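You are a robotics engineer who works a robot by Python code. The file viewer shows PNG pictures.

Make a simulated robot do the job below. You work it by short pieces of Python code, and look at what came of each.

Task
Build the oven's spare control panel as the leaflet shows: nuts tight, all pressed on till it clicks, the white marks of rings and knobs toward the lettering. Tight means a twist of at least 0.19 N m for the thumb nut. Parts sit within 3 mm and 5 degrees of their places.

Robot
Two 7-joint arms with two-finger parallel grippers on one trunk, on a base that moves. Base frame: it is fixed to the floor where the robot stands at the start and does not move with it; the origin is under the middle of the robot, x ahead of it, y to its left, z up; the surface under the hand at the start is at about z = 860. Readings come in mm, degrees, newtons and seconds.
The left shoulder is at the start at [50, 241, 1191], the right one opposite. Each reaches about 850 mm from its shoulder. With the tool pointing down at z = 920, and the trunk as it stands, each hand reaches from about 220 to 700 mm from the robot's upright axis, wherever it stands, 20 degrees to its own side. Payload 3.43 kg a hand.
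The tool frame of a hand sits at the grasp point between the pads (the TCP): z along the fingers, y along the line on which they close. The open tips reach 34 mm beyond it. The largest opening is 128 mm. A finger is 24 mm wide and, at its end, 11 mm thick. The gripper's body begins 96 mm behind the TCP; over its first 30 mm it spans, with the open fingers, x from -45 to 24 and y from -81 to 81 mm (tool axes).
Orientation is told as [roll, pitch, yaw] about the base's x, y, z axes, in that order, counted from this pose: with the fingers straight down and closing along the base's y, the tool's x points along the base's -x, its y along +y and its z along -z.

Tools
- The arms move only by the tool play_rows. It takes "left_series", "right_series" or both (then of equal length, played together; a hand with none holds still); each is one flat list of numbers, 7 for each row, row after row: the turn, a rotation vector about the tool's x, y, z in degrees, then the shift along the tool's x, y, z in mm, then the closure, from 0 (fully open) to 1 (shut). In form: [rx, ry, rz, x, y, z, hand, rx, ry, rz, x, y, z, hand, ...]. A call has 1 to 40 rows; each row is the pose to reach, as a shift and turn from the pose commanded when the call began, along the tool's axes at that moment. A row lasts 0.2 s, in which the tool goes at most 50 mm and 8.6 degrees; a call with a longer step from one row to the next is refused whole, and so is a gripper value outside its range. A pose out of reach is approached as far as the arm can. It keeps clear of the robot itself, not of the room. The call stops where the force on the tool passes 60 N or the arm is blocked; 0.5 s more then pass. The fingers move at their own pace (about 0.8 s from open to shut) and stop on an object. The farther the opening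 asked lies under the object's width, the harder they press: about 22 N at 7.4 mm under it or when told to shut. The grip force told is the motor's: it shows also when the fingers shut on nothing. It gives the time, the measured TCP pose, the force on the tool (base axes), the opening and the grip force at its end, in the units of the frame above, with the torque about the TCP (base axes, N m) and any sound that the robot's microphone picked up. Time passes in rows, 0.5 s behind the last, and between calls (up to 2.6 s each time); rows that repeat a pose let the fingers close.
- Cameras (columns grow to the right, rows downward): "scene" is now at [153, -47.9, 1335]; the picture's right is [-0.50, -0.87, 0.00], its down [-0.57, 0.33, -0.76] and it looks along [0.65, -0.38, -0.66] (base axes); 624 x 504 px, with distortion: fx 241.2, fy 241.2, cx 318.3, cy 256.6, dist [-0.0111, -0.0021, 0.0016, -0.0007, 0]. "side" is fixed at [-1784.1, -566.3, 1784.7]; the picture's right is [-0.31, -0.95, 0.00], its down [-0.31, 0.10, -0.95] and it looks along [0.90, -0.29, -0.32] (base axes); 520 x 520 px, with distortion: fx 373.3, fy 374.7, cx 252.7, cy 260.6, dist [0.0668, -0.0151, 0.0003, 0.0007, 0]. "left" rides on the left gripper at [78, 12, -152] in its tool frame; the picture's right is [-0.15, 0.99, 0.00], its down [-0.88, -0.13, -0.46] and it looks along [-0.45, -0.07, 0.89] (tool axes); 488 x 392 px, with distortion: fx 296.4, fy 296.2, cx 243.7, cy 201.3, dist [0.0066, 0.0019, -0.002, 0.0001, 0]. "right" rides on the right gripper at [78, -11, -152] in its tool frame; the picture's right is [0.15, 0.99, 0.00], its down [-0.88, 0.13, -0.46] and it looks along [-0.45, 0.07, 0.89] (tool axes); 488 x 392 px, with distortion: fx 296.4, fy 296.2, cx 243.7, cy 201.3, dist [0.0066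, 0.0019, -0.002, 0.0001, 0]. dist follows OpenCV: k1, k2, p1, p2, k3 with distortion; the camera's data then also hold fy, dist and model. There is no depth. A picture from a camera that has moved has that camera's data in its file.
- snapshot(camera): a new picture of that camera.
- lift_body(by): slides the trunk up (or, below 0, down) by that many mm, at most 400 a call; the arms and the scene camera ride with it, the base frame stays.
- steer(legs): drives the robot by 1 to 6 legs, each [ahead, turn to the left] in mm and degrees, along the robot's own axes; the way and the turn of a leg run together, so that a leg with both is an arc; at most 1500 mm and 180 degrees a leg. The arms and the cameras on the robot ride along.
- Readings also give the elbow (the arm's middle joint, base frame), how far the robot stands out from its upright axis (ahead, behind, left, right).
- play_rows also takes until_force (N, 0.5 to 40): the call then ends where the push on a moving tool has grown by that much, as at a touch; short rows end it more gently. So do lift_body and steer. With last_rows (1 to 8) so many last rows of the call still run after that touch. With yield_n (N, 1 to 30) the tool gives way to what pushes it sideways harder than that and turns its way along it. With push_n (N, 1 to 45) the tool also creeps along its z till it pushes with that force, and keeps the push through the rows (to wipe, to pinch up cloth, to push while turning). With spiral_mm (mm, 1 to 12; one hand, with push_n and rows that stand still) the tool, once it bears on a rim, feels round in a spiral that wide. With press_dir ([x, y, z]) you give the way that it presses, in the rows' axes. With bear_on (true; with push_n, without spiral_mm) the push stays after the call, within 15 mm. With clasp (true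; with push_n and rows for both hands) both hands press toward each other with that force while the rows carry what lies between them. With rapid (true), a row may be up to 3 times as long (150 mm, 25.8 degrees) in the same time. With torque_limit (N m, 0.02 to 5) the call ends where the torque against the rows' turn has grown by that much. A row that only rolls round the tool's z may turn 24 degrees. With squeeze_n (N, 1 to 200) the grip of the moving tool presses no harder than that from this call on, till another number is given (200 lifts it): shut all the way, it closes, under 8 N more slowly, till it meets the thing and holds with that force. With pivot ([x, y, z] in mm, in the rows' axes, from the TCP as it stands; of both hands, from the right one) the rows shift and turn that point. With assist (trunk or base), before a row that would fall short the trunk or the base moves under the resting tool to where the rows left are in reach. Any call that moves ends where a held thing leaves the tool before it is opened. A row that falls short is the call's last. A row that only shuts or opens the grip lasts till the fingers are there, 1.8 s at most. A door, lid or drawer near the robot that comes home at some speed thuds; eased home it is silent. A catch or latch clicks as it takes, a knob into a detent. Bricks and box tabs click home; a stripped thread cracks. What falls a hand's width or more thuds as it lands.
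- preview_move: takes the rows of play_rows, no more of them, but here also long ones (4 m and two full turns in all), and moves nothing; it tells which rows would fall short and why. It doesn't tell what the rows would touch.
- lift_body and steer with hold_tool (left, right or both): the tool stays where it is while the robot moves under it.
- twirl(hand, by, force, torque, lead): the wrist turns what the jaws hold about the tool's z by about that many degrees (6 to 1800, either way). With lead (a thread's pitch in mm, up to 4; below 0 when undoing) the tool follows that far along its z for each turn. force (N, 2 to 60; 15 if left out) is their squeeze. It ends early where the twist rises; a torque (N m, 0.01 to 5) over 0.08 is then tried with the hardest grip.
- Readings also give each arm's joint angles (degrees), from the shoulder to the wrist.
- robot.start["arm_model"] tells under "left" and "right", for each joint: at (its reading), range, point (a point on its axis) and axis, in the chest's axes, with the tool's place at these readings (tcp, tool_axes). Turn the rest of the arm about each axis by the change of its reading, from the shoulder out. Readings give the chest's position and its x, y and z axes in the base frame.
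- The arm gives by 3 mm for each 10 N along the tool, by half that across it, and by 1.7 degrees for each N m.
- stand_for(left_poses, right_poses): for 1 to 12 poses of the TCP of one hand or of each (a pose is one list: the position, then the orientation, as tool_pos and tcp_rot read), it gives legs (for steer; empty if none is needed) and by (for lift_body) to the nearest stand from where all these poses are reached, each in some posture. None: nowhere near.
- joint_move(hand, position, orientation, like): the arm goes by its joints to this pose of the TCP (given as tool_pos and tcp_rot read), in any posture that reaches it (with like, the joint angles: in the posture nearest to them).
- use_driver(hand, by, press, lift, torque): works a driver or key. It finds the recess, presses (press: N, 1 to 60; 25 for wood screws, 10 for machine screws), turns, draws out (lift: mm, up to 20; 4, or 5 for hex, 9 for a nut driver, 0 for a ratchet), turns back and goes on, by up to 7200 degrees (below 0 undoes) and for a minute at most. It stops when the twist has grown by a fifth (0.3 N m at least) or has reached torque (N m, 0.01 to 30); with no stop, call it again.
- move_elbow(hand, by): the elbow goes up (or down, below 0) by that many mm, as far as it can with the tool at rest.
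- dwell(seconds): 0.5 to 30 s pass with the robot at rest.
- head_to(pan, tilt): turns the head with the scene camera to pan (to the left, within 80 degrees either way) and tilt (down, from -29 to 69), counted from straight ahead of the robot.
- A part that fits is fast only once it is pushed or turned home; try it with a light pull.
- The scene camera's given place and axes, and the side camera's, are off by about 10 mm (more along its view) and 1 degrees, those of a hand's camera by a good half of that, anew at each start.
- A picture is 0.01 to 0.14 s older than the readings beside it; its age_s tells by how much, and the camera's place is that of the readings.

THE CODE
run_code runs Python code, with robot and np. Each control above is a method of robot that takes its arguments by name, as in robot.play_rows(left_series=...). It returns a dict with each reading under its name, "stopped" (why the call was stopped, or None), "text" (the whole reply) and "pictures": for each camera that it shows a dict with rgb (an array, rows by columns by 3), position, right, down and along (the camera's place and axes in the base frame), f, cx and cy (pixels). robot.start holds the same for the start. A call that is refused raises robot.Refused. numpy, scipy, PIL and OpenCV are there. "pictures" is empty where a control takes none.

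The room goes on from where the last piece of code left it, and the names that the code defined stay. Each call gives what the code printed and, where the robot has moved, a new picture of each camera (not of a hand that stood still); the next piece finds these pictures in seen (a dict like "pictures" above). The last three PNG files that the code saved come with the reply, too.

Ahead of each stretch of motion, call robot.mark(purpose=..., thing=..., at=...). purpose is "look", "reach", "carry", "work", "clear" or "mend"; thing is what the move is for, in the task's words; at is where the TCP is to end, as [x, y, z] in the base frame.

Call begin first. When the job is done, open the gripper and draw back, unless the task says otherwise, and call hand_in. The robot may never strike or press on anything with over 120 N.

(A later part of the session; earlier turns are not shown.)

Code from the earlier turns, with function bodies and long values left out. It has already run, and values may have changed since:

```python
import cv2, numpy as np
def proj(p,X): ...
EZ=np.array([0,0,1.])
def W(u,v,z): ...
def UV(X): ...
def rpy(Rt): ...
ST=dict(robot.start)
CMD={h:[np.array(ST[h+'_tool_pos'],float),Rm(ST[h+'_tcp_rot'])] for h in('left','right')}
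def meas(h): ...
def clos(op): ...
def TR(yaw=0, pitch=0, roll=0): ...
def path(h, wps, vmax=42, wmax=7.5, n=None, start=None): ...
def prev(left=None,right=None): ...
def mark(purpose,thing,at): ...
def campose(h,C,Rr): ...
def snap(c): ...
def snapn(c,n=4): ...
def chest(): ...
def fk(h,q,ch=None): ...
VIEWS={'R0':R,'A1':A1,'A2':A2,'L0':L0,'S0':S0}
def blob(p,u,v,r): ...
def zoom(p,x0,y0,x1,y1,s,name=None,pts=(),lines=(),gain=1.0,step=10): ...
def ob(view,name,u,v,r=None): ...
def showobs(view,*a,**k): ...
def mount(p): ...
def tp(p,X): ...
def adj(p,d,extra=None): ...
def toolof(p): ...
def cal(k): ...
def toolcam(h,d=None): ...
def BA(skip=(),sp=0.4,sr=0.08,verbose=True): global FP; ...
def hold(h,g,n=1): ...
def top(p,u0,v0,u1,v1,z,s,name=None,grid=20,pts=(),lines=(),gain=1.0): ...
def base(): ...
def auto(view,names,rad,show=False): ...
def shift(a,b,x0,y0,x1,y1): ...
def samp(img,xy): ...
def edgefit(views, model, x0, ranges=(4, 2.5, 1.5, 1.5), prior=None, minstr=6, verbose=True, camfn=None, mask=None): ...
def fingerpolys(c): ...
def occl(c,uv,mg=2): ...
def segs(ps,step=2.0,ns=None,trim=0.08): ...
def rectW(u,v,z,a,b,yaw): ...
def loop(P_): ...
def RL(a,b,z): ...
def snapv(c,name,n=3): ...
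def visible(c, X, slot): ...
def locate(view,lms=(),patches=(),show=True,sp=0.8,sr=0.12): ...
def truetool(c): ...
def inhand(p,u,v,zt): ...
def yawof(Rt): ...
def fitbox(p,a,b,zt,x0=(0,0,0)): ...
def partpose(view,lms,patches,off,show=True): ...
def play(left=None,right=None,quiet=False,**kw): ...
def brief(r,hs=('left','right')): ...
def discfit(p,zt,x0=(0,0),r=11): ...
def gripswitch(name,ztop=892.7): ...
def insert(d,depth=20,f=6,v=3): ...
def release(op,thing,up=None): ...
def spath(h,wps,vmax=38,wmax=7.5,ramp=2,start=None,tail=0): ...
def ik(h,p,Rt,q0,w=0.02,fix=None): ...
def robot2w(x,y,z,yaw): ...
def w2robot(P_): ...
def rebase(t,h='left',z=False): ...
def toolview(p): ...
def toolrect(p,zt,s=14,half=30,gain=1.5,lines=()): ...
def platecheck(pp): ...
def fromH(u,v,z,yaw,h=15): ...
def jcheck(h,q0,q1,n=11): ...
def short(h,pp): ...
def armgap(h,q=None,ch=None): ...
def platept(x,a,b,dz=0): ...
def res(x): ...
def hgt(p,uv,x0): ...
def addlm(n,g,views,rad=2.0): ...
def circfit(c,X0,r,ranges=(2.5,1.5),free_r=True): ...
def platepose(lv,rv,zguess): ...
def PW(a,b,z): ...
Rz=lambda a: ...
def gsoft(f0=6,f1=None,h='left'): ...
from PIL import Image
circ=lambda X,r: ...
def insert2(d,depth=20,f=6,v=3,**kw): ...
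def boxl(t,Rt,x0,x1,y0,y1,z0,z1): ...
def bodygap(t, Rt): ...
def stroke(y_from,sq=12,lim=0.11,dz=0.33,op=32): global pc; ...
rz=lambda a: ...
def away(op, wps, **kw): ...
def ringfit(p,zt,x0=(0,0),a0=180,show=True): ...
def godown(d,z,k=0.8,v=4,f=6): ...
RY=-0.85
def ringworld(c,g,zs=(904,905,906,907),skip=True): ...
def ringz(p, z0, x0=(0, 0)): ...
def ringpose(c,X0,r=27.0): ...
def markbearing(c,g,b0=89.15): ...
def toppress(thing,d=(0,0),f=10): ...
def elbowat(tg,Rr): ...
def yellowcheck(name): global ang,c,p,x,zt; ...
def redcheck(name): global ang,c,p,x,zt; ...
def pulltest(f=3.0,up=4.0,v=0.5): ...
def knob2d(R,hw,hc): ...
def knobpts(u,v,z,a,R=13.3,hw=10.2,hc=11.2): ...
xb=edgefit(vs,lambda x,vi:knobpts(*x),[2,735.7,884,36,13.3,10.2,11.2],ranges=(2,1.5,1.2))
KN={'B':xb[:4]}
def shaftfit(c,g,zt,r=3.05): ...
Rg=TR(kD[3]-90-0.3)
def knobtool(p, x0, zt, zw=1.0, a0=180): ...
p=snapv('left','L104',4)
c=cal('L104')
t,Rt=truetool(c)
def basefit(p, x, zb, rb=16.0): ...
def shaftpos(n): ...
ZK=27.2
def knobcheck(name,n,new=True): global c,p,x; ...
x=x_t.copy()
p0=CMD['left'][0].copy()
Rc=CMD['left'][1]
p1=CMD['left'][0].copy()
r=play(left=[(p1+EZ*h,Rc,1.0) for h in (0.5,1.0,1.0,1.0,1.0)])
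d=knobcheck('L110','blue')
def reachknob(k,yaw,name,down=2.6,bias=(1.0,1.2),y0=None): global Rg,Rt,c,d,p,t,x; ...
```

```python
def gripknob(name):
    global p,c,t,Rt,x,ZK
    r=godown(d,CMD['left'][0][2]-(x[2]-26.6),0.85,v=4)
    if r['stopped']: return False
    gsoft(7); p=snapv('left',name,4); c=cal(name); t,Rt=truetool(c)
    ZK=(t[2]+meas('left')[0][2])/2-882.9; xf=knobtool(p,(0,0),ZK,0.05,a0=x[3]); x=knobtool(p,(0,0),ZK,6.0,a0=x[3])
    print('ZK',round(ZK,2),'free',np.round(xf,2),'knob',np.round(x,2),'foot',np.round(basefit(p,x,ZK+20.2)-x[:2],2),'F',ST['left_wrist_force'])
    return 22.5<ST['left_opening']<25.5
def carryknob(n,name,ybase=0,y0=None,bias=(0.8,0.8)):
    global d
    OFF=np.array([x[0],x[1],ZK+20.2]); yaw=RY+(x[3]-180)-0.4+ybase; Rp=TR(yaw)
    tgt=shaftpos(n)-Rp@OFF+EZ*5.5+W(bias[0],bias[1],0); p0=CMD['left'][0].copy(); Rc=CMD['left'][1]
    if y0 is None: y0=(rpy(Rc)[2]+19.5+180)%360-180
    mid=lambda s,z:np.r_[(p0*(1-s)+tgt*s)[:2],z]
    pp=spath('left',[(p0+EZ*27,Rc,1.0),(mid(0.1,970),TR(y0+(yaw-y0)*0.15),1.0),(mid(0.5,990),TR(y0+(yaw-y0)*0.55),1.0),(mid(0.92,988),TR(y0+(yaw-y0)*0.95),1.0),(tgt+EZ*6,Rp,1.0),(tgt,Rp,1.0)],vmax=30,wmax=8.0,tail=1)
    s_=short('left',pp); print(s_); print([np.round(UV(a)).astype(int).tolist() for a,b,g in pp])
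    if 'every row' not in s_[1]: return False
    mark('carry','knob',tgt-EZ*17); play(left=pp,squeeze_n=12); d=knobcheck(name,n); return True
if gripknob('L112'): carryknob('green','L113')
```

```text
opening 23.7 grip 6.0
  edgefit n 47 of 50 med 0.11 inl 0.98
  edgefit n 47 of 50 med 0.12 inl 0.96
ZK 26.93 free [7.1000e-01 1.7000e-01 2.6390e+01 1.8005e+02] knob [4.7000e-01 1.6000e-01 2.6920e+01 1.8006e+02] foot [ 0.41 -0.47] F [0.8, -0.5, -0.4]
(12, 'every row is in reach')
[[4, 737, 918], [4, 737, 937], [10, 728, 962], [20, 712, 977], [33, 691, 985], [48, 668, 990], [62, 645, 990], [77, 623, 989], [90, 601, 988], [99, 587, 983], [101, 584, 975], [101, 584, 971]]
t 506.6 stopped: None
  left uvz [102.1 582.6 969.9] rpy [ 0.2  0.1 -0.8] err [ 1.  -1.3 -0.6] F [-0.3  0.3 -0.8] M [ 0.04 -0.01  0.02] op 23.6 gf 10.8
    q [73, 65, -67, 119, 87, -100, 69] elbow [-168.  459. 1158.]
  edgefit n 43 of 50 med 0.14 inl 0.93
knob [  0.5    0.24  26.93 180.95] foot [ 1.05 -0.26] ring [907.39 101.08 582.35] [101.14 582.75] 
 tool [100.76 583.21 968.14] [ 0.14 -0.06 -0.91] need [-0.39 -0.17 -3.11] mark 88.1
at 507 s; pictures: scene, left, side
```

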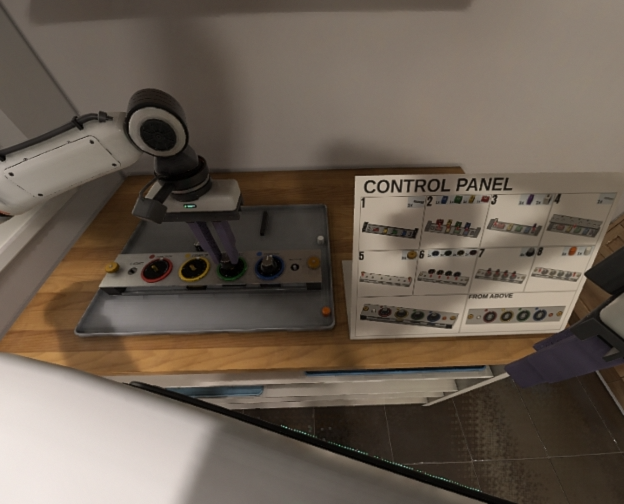

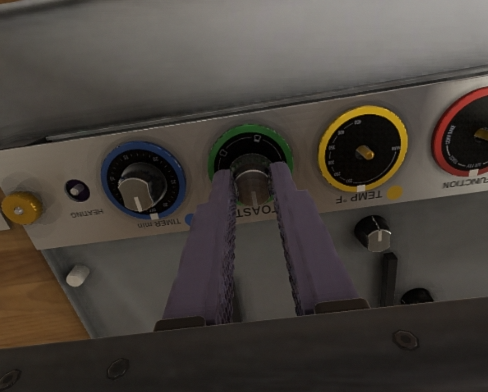

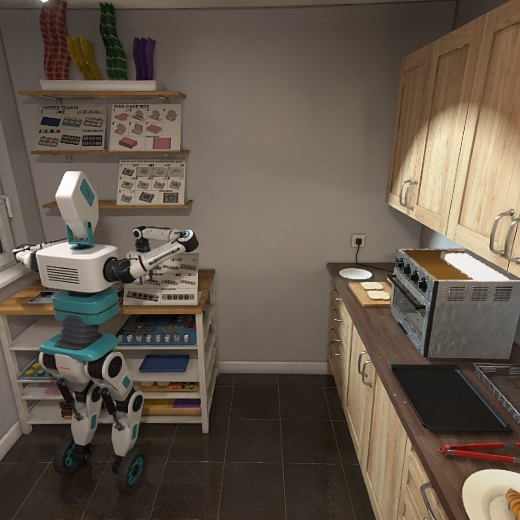

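```python
def pressknob(n,name,extra=(0,0),drift=(0,0),dyaw=0):
    global d,r
    mark('work','knob',CMD['left'][0]-EZ*16)
    p0=CMD['left'][0]+W(d[0]*0.9+extra[0],d[1]*0.9+extra[1],0); Rp=rz(dyaw)@CMD['left'][1]
    r=play(left=path('left',[(p0-EZ*0.7,Rp,None),(p0-EZ*5,Rp,None),(p0+W(drift[0],drift[1],-22),Rp,None)],vmax=1.6),until_force=6)
    d=knobcheck(name,n); return 'snap' in r['text']
ok=pressknob('green','L114',extra=(0.3,0),drift=(0.8,0),dyaw=0.7); print(ok)
```

```text
t 510.0 stopped: stopped in row 14 (left hand): the force on the tool changed by as much as was asked; the 
  left uvz [101.8 581.4 953.9] rpy [ 0.2 -0.1  0.2] err [ 0.3 -2.4  0. ] F [-0.  -0.2  1.1] M [-0.01  0.02  0.01] op 23.6 gf 10.6
    q [71, 66, -68, 120, 85, -98, 69] elbow [-170.  458. 1152.]
  > heard: snap
  edgefit n 48 of 50 med 0.15 inl 0.96
knob [  0.38   0.23  26.92 180.63] foot [ 1.13 -0.08] ring [905.1  101.28 583.03] [101.26 582.87] 
 tool [100.27 582.98 953.21] [ 0.17 -0.13 -0.02] need [2.200e-01 1.000e-02 1.181e+01] mark 89.3
True
at 510 s; pictures: scene, left, side
```

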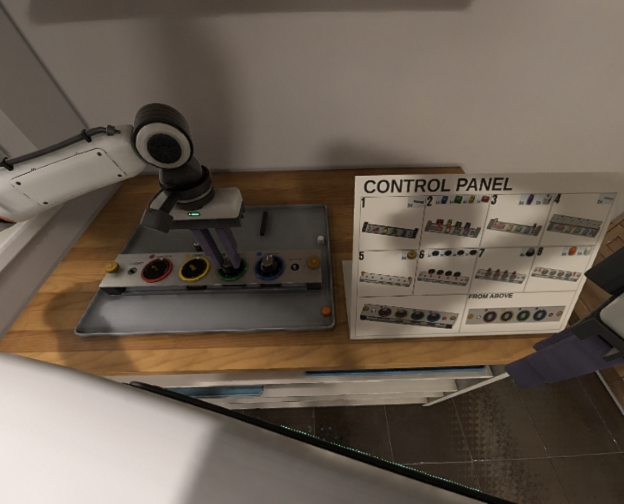

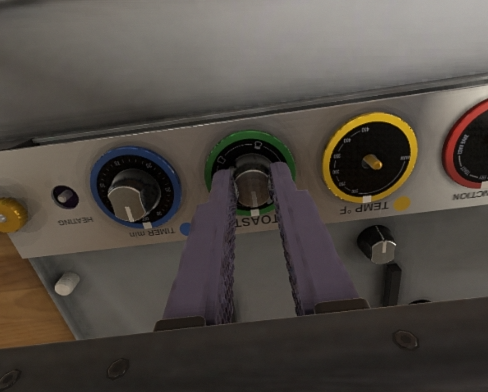

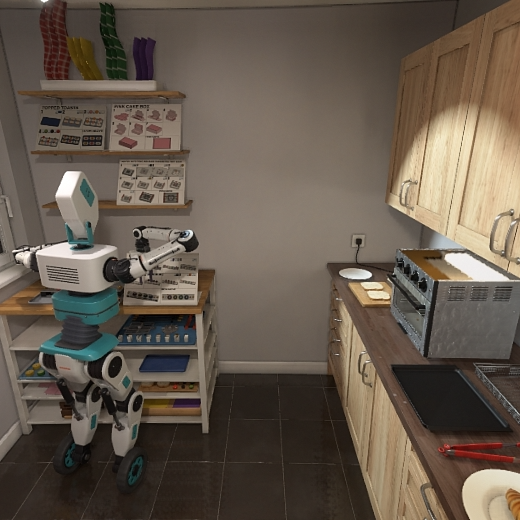

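```python
def steadypull(h=2.9):
    p0=CMD['left'][0].copy(); Rc=CMD['left'][1]; z0=meas('left')[0][2]
    r=play(left=[(p0+EZ*s*h,Rc,1.0) for s in (0.4,0.75,1,1,1)],quiet=True)
    F=ST['left_mean force'][2]; dz=meas('left')[0][2]-z0; print('pull',F,ST['left_wrist_force'],'rose',round(dz,1)); return F,dz
F,dz=steadypull()
if F<-2.0: reachknob('A',KN['A'][3]-90-0.4,'L115',down=2.6,bias=(2.0,2.0))
```

```text
pull -2.76 [-0.1, 0.4, -3.3] rose 1.7
(19, 'every row is in reach')
[[101, 584, 954], [101, 584, 965], [99, 586, 976], [87, 602, 982], [73, 620, 984], [63, 634, 984], [52, 647, 983], [42, 660, 982], [32, 673, 981], [22, 686, 979], [12, 699, 977], [2, 713, 974], [-9, 726, 971], [-20, 741, 968], [-32, 757, 963], [-46, 774, 952], [-54, 784, 940], [-57, 788, 930], [-58, 789, 925]]
t 516.0 stopped: None
  left uvz [-59.5 787.7 925.9] rpy [-1.000e-01  0.000e+00 -1.054e+02] err [-1.8 -1.4  0.9] F [-0.8  0.   0.3] M [-0.03  0.04 -0.03] op 35.5 gf 0.0
    q [75, 55, -68, 56, 78, -93, -89] elbow [-124.  493. 1151.]
  edgefit n 48 of 50 med 0.19 inl 0.94
[-60.93 786.43 925.92] [ 2.200e-01 -1.600e-01  4.303e+01  1.763e+02] [-0.25 -0.09  0.  ]
at 516 s; pictures: scene, left, side, z.png
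```

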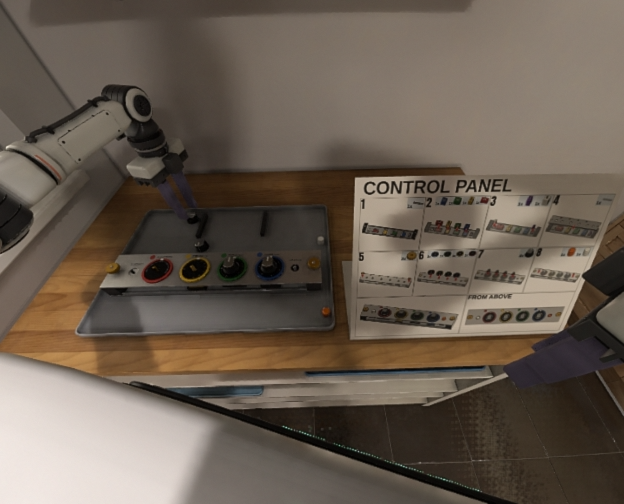

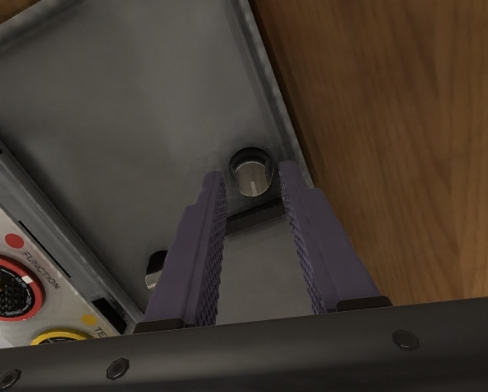

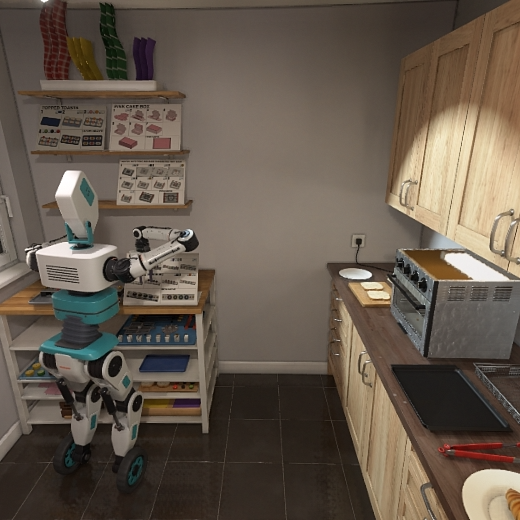

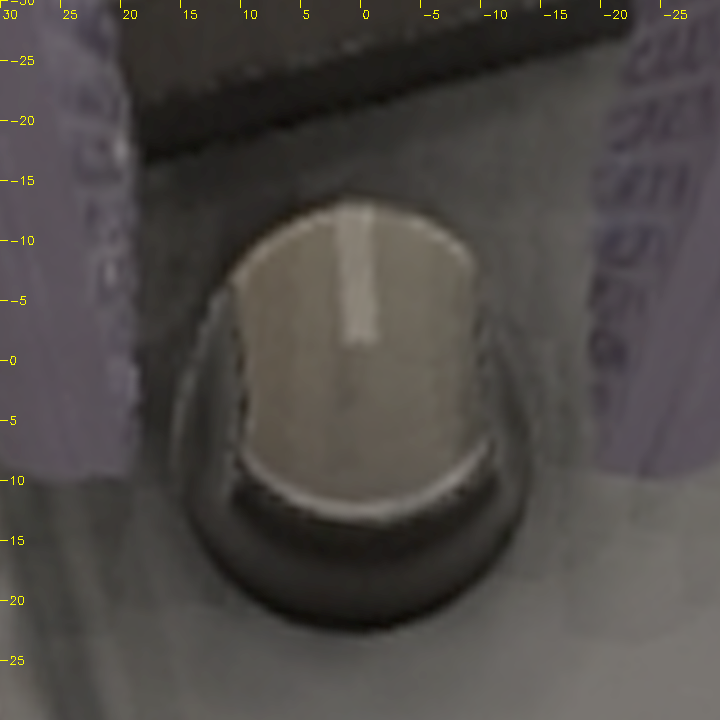

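```python
def godown(d,z,k=0.8,v=4,f=6,dyaw=0):
    p1=CMD['left'][0]+W(d[0]*k,d[1]*k,0); p2=p1.copy(); p2[2]=z; Rp=rz(dyaw)@CMD['left'][1]
    return play(left=path('left',[(p1-EZ*3,Rp,None),(p2,Rp,None)],vmax=v),until_force=f,quiet=True)
def gripknob(name,a0=180):
    global p,c,t,Rt,x,ZK
    dy=a0-x[3]; r=godown(d,CMD['left'][0][2]-(x[2]-26.6),0.85,v=4,dyaw=dy if abs(dy)>1 else 0)
    if r['stopped']: return False
    gsoft(7); p=snapv('left',name,4); c=cal(name); t,Rt=truetool(c)
    ZK=(t[2]+meas('left')[0][2])/2-882.9; xf=knobtool(p,(0,0),ZK,0.05,a0=a0); x=knobtool(p,(0,0),ZK,6.0,a0=a0)
    print('ZK',round(ZK,2),'free',np.round(xf,2),'knob',np.round(x,2),'foot',np.round(basefit(p,x,ZK+20.2)-x[:2],2),'F',ST['left_wrist_force'])
    return 22.5<ST['left_opening']<25.5
if gripknob('L116'): carryknob('red','L117',bias=(1.2,2.0))
```

```text
opening 23.4 grip 6.3
  edgefit n 44 of 50 med 0.12 inl 0.93
  edgefit n 44 of 50 med 0.22 inl 0.95
ZK 29.0 free [ 5.600e-01 -3.000e-02  2.698e+01  1.796e+02] knob [-3.2000e-01 -5.0000e-02  2.8990e+01  1.8002e+02] foot [0.68 0.09] F [0.1, -0.5, 1.1]
(17, 'every row is in reach')
[[-58, 789, 918], [-58, 789, 938], [-58, 780, 959], [-58, 767, 971], [-59, 753, 977], [-59, 738, 983], [-59, 722, 987], [-59, 705, 989], [-60, 688, 990], [-60, 673, 990], [-60, 658, 990], [-61, 642, 990], [-61, 626, 989], [-61, 607, 988], [-61, 591, 984], [-62, 586, 977], [-62, 586, 973]]
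t 522.9 stopped: None
  left uvz [-61.6 580.4 974.5] rpy [ 0.3  0.  -0.7] err [-0.1 -5.5  1.9] F [ 0.5 -0.3 -0.3] M [-0.02 -0.01 -0.02] op 22.9 gf 10.2
    q [66, 92, -64, 116, 92, -92, 40] elbow [-239.  344. 1198.]
  edgefit n 43 of 50 med 0.2 inl 0.91
knob [-1.9000e-01  1.5000e-01  2.9010e+01  1.8096e+02] foot [ 0.91 -0.14] ring [907.49 -63.34 584.53] [-63.3  584.97] 
 tool [-62.69 582.28 974.47] [ 0.36  0.01 -0.66] need [-0.23  1.6  -7.37] mark 88.4
at 523 s; pictures: scene, left, side
```

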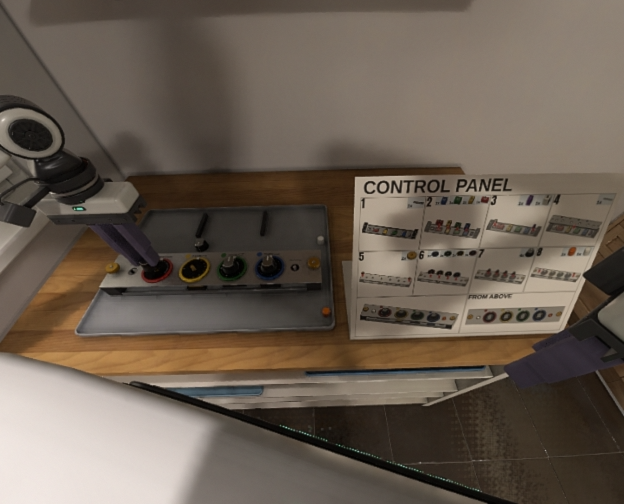

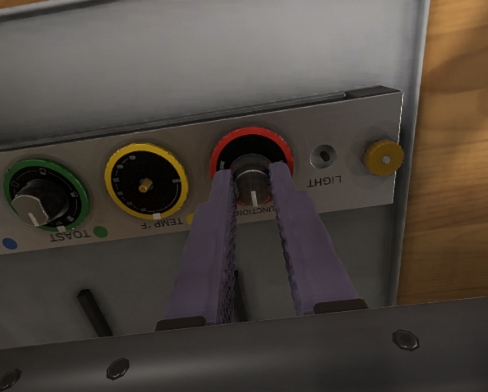

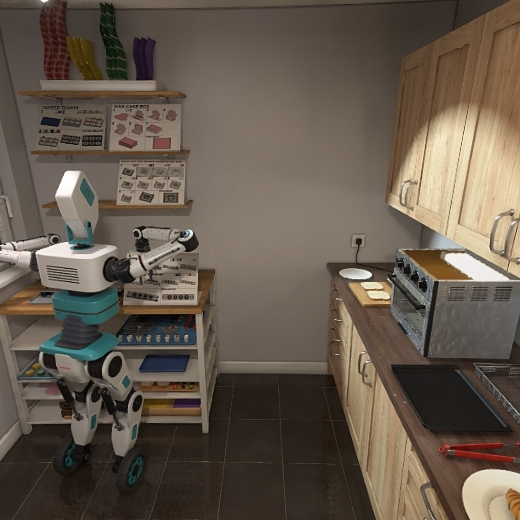

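```python
ZK=28.3; d=knobcheck('L117','red',False)
p1=CMD['left'][0]+W(d[0]*0.9+0.3,d[1]*0.85,d[2]+3.3)
r=play(left=path('left',[(p1,rz(0.5)@CMD['left'][1],None)],vmax=2.5))
d=knobcheck('L118','red')
if np.hypot(d[0],d[1])<1.5:
    ok=pressknob('red','L119',extra=(0.1,0.1),drift=(0.3,0.3)); print(ok)
```

```text
edgefit n 42 of 50 med 0.17 inl 0.88
knob [6.0000e-02 1.8000e-01 2.8310e+01 1.8111e+02] foot [ 0.88 -0.16] ring [907.49 -63.34 584.53] [-63.3  584.97] 
 tool [-62.69 582.28 974.47] [ 0.36  0.01 -0.66] need [-0.19  1.85 -8.07] mark 88.2
t 524.1 stopped: None
  left uvz [-61.7 585.3 970. ] rpy [ 0.3  0.3 -0.2] err [-0.3 -2.3  2.2] F [-0.1 -0.9  0.1] M [-0.01 -0.04  0.03] op 22.9 gf 10.6
    q [66, 92, -64, 115, 91, -92, 40] elbow [-240.  346. 1194.]
  edgefit n 43 of 50 med 0.19 inl 0.93
knob [8.0000e-02 1.9000e-01 2.8310e+01 1.8111e+02] foot [ 0.78 -0.18] ring [905.45 -63.41 585.14] [-63.41 585.11] 
 tool [-62.19 585.66 968.67] [ 0.31  0.06 -0.24] need [-0.84 -1.34 -2.27] mark 88.7
at 524 s; pictures: scene, left, side
```

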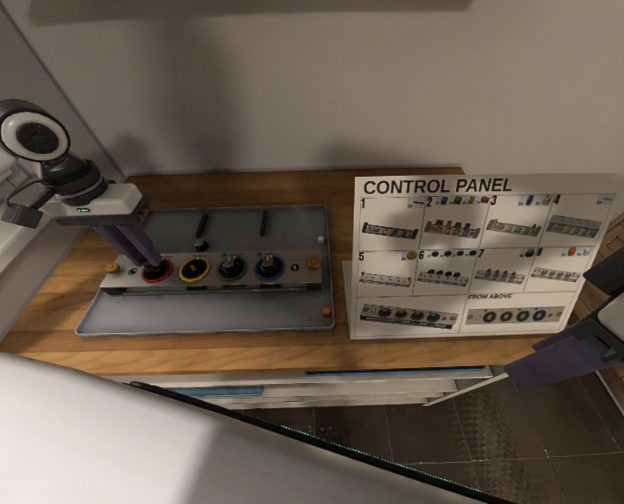

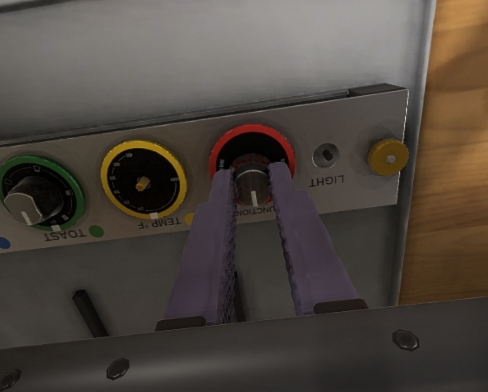

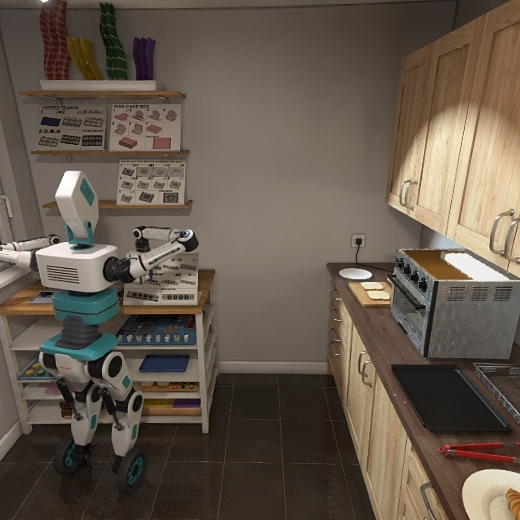

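```python
d=d*np.array([0.8,0.75,1]); ok=pressknob('red','L119'); print(ok)
```

```text
t 527.2 stopped: stopped in row 13 (left hand): the force on the tool changed by as much as was asked; the 
  left uvz [-63.1 583.3 956.4] rpy [ 0.3  0.2 -0.2] err [-1.1 -3.4  0. ] F [0.1 1.  1.4] M [ 0.05 -0.03 -0.01] op 22.9 gf 10.2
    q [64, 92, -65, 115, 90, -89, 40] elbow [-242.  343. 1198.]
  > heard: snap
  edgefit n 42 of 50 med 0.14 inl 0.93
knob [-1.7000e-01  6.0000e-02  2.8300e+01  1.7988e+02] foot [ 1.2  -1.26] ring [905.87 -63.27 584.97] [-63.26 585.07] 
 tool [-63.28 584.92 955.66] [ 0.24  0.04 -0.19] need [ 0.21 -0.9  10.74] mark 89.9
True
at 527 s; pictures: scene, left, side
```

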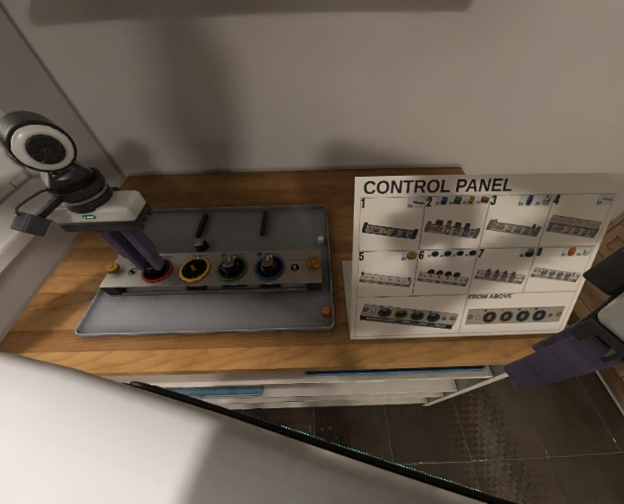

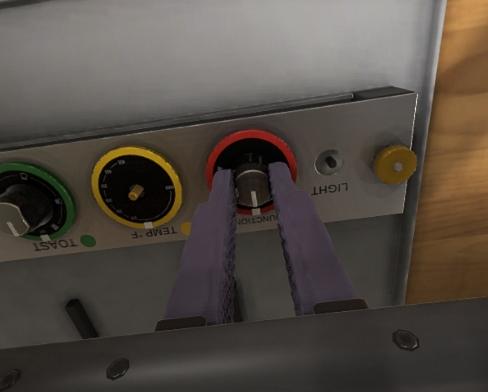

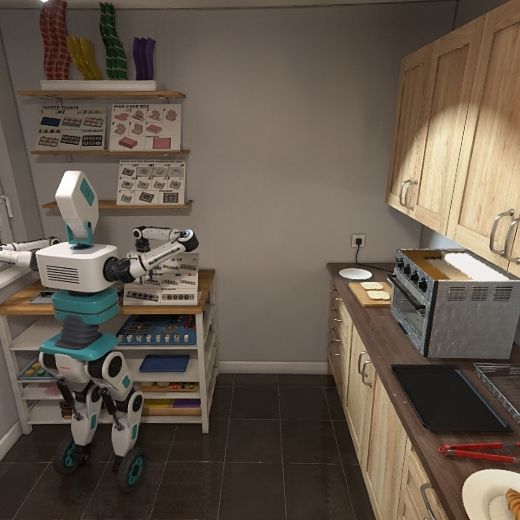

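```python
F,dz=steadypull()
if F>-2.0 and dz<2.2:
    F,dz=steadypull(0.8); down=3.3
else: down=2.6
if F<-2.0: reachknob('C',KN['C'][3]+90-0.4,'L120',down=down,bias=(1.5,2.0))
```

```text
pull -4.29 [-1.0, 0.2, -4.4] rose 1.5
(9, 'every row is in reach')
[[-62, 587, 957], [-62, 587, 967], [-56, 597, 982], [-41, 624, 982], [-25, 650, 974], [-12, 674, 958], [-6, 683, 940], [-5, 685, 930], [-5, 686, 925]]
t 531.4 stopped: None
  left uvz [ -7.9 682.8 926.2] rpy [ 0.1  0.  -0.9] err [-3.1 -2.7  1.2] F [-0.   0.1 -0.6] M [ 0.02 -0.02 -0.01] op 38.0 gf 0.1
    q [64, 69, -63, 94, 81, -94, 39] elbow [-182.  439. 1149.]
  edgefit n 48 of 50 med 0.14 inl 0.96
[ -7.77 682.83 924.98] [  1.24  -2.14  41.89 360.43] [ 2.12 -1.27 -0.  ]
at 531 s; pictures: scene, left, side, z.png
```

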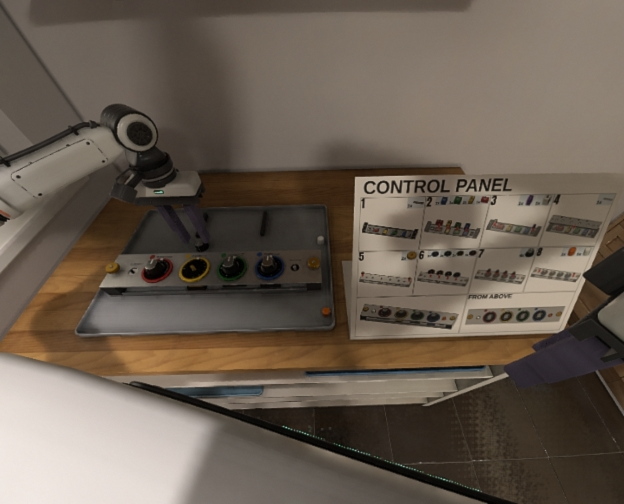

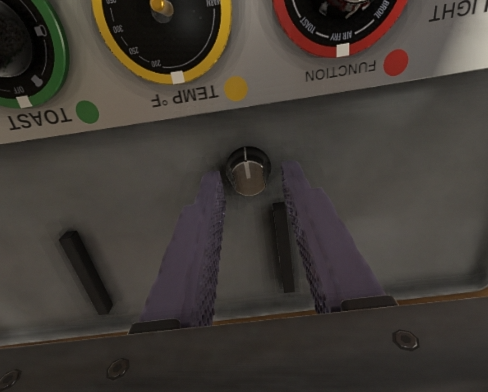

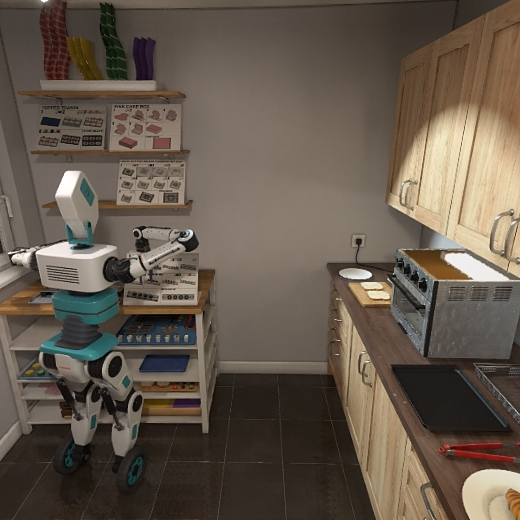

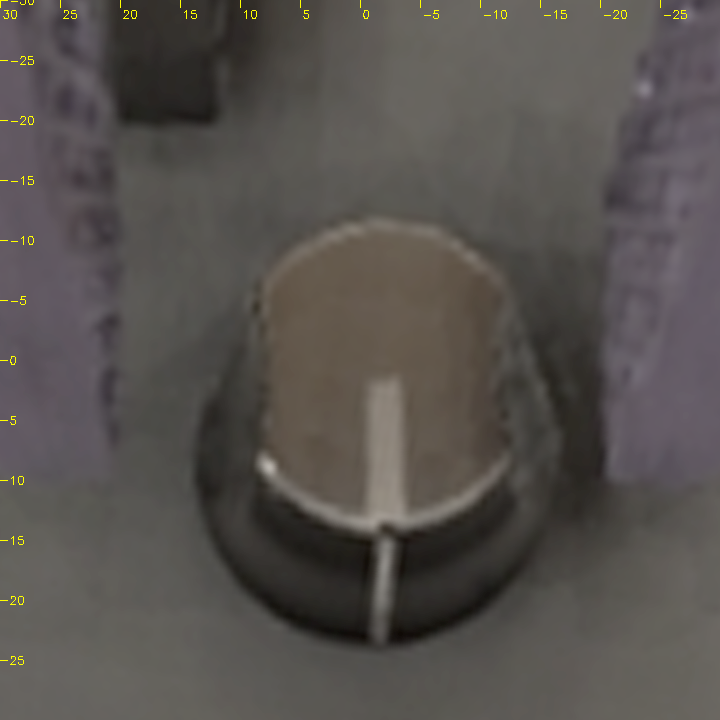

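```python
x[3]-=360
if gripknob('L121',a0=0): carryknob('yellow','L122',bias=(1.0,2.0))
```

```text
opening 24.7 grip 6.3
  edgefit n 49 of 50 med 0.11 inl 0.96
  edgefit n 50 of 50 med 0.12 inl 0.96
ZK 26.39 free [ 0.04  0.2  25.46 -1.56] knob [-0.39  0.18 26.38 -1.61] foot [ 0.72 -0.13] F [1.0, 0.6, -0.3]
(27, 'left hand would fall short: row 26, 27 (row 26: joint 7 at its end (1 is at the shoulder); short by 1.0 mm and 61.0 degrees; another posture of the ar')
[[-3, 684, 920], [-3, 684, 938], [-3, 683, 952], [-2, 680, 962], [-1, 676, 968], [0, 672, 972], [1, 669, 976], [2, 665, 979], [2, 660, 982], [4, 656, 985], [5, 651, 987], [6, 647, 988], [7, 642, 989], [8, 637, 990], [9, 633, 990], [10, 629, 990], [11, 625, 990], [12, 621, 990], [12, 616, 990], [13, 612, 989], [14, 608, 989], [16, 603, 989], [17, 598, 988], [18, 592, 987], [19, 586, 981], [20, 585, 974], [20, 585, 970]]
at 535 s; pictures: scene, left, side
```

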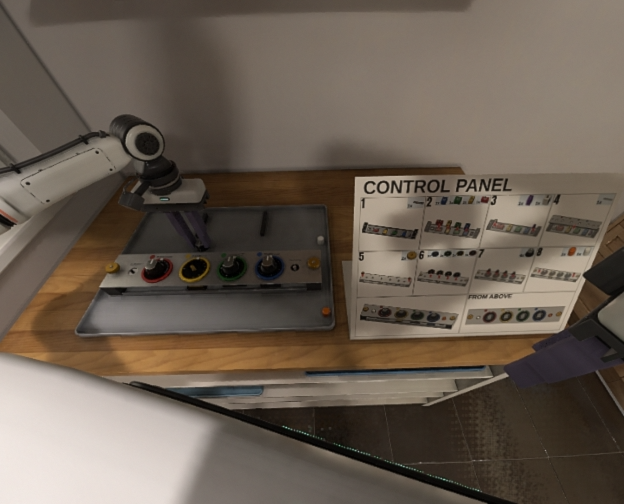

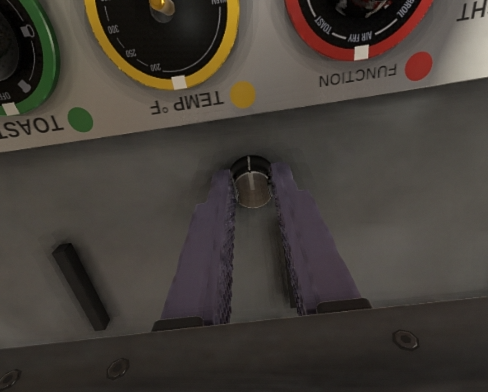

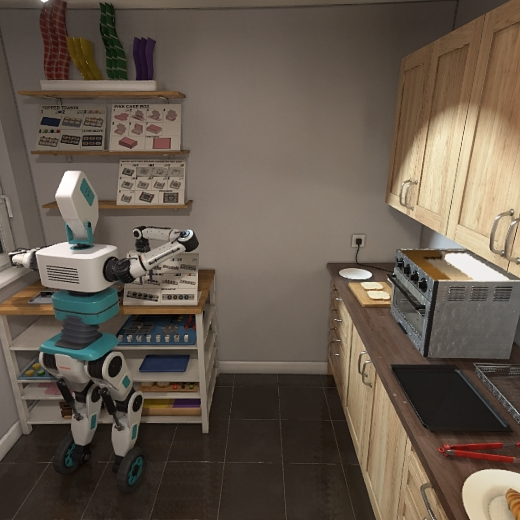

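```python
y0=(rpy(CMD['left'][1])[2]+19.5+180)%360-180; yw=RY+(x[3]-180)-0.4; print(y0,yw)
carryknob('yellow','L122',ybase=(y0-179.0)-yw,bias=(1.0,2.0))
```

```text
-1.0793146749357447 -182.85547978666617
(27, 'every row is in reach')
[[-3, 684, 919], [-3, 684, 938], [-3, 683, 952], [-2, 680, 962], [-1, 676, 968], [0, 672, 972], [1, 669, 976], [2, 665, 979], [2, 660, 982], [3, 656, 985], [5, 651, 987], [6, 647, 988], [7, 642, 989], [8, 637, 990], [9, 633, 990], [10, 629, 990], [11, 625, 990], [11, 621, 990], [12, 616, 990], [13, 612, 989], [14, 608, 989], [16, 603, 989], [17, 598, 988], [18, 592, 987], [19, 586, 981], [19, 585, 974], [19, 585, 970]]
t 540.7 stopped: None
  left uvz [ 18.2 582.8 968. ] rpy [-1.000e-01  1.000e-01  1.803e+02] err [-1.3 -2.4 -2. ] F [-0.8  0.7  0.4] M [ 0.03 -0.02 -0.03] op 23.8 gf 11.0
    q [64, 80, -60, 119, 88, -96, -124] elbow [-212.  398. 1170.]
  edgefit n 40 of 50 med 0.32 inl 0.8
knob [ 0.19  0.06 26.4   0.57] foot [0.56 0.11] ring [905.39  19.45 584.19] [ 19.45 584.22] 
 tool [ 17.77 583.36 966.57] [-9.0000e-02  2.0000e-02  1.8039e+02] need [ 0.86 -0.54 -2.07] mark 89.8
at 541 s; pictures: scene, left, side
```

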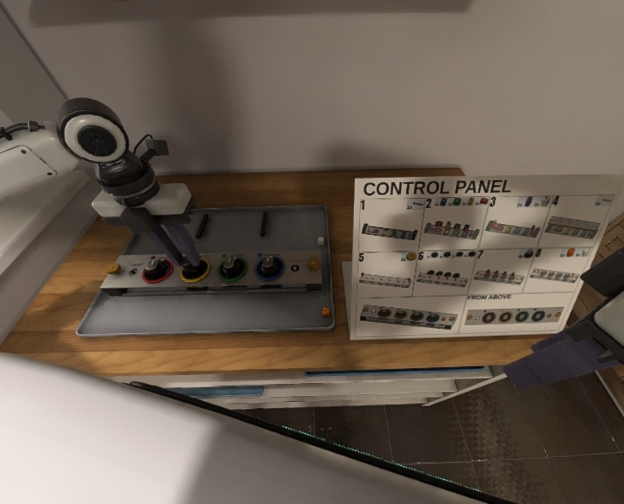

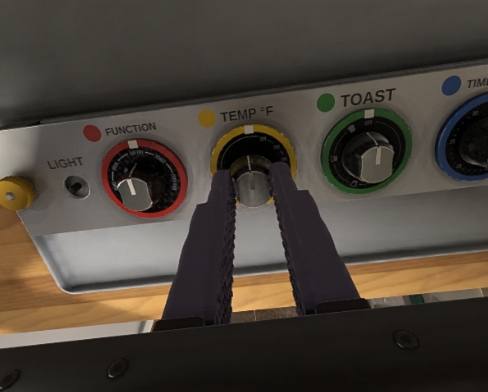

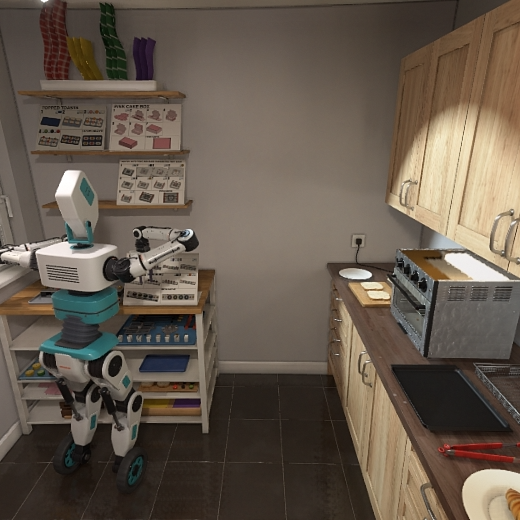

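```python
P_,T_=knob2d(*xb[4:])
ims=[toolrect(VIEWS[k],26.4,s=14,half=25,gain=1.8,lines=[[(-20,0.15),(-14,0.15)],[(24,0.15),(25,0.15)]]) for k in ('L121','L122')]
Image.fromarray(np.hstack(ims)).save('z.png')
```

```text
at 541 s; pictures: z.png
```

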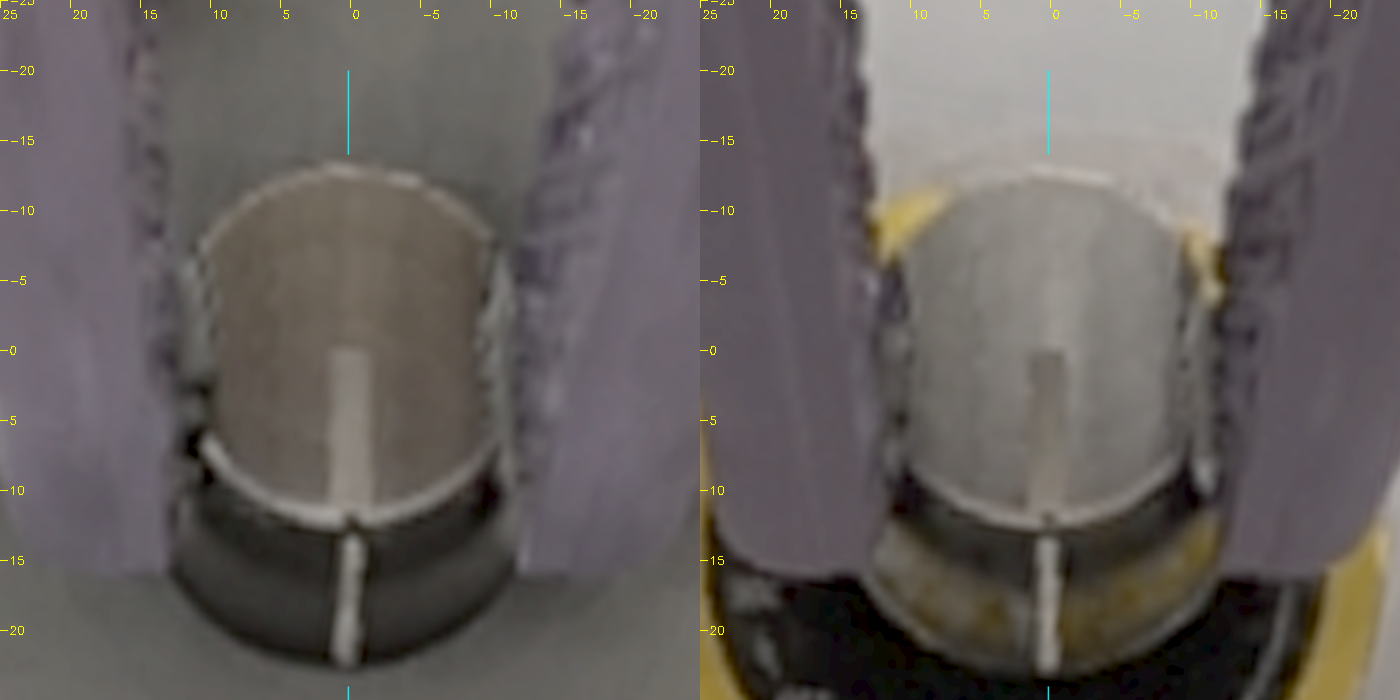

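```python
d=np.array([0.86,-0.2,d[2]]); ok=pressknob('yellow','L123',extra=(0.2,0),drift=(0.8,0),dyaw=-1.2); print(ok)
if ok:
    F,dz=steadypull()
```

```text
t 544.0 stopped: stopped in row 14 (left hand): the force on the tool changed by as much as was asked; the 
  left uvz [ 20.4 583.1 953.6] rpy [  0.    0.  179.4] err [-0.4 -1.9 -0. ] F [-0.6 -0.   0.6] M [-0.02 -0.03 -0.02] op 23.8 gf 9.9
    q [62, 79, -61, 120, 87, -94, -125] elbow [-213.  398. 1167.]
  > heard: snap
  edgefit n 44 of 50 med 0.19 inl 0.98
knob [-0.25  0.23 26.39 -0.21] foot [ 1.36 -0.15] ring [904.86  19.43 584.13] [ 19.45 584.35] 
 tool [ 19.77 583.18 952.77] [-1.2000e-01  4.0000e-02  1.7946e+02] need [-1.28  0.2  11.72] mark 89.7
True
pull -5.31 [0.5, 2.2, -5.8] rose 3.4
at 545 s; pictures: scene, left, side
```

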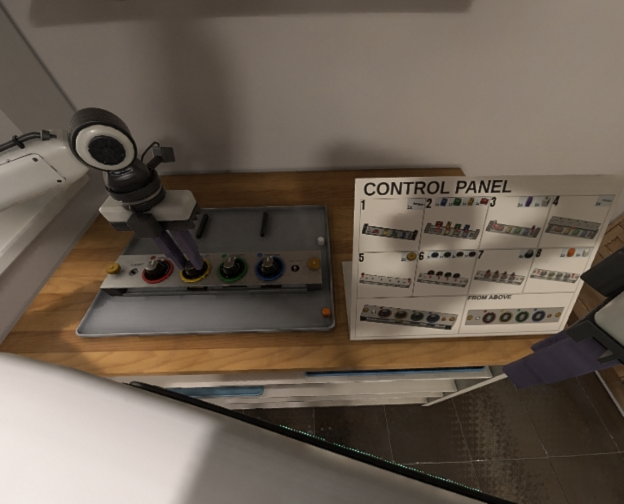

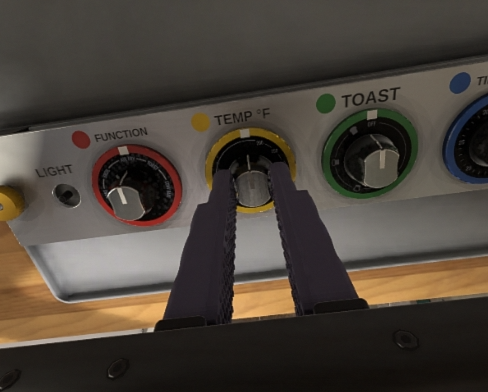

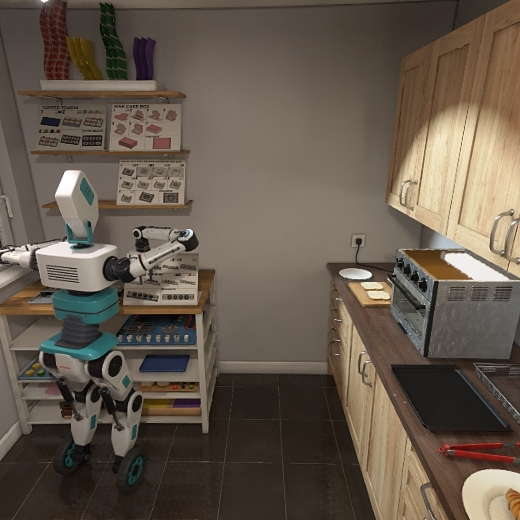

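```python
d=knobcheck('L124','yellow')
ims=[]
for k in ('L64','L66','L69','L70','L74','L80','L82','L105'):
    c_=cal(k); uv=proj(c_,W(298,484,871))[0]; u0,v0=int(uv[0])-22,int(uv[1])-22
    im=np.array(Image.fromarray(VIEWS[k]['rgb']).crop((u0,v0,u0+44,v0+44)).resize((308,308),Image.BICUBIC)); im=(255*(im/255.)**0.7).astype(np.uint8); cv2.putText(im,f'{k} {u0},{v0}',(3,14),0,0.5,(0,255,255),1); ims.append(im)
Image.fromarray(np.vstack([np.hstack(ims[:4]),np.hstack(ims[4:])])).save('z.png')
ims=[]
for k in ('L61','L64','L66','L70','L69','L78','L84','L106'):
    c_=cal(k); uv=proj(c_,W(295,686,871))[0]; u0,v0=int(uv[0])-22,int(uv[1])-22
    im=np.array(Image.fromarray(VIEWS[k]['rgb']).crop((u0,v0,u0+44,v0+44)).resize((308,308),Image.BICUBIC)); im=(255*(im/255.)**0.8).astype(np.uint8); cv2.putText(im,f'{k} {u0},{v0}',(3,14),0,0.5,(0,255,255),1); ims.append(im)
Image.fromarray(np.vstack([np.hstack(ims[:4]),np.hstack(ims[4:])])).save('z2.png')
ims=[]
for k,P in [(k,W(237.2,579.8,903)) for k in ('L66','L69','L70','L106')]+[(k,W(-120,584.5,903)) for k in ('L57','L101','L119','L122')]:
    c_=cal(k); uv=proj(c_,P)[0]; u0,v0=int(uv[0])-22,int(uv[1])-22
    im=np.array(Image.fromarray(VIEWS[k]['rgb']).crop((u0,v0,u0+44,v0+44)).resize((308,308),Image.BICUBIC)); im=(255*(im/255.)**0.7).astype(np.uint8); cv2.putText(im,f'{k} {u0},{v0}',(3,14),0,0.5,(0,255,255),1); ims.append(im)
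Image.fromarray(np.vstack([np.hstack(ims[:4]),np.hstack(ims[4:])])).save('z3.png')
```

```text
edgefit n 39 of 50 med 0.35 inl 0.77
knob [-0.17 -0.24 26.38 -4.63] foot [1.71 0.24] ring [905.86  19.51 584.35] [ 19.5  584.27] 
 tool [ 20.38 582.81 954.91] [ -0.39  -0.24 179.4 ] need [-1.14  0.62  9.57] mark 94.0
at 545 s; pictures: z.png, z2.png, z3.png
```

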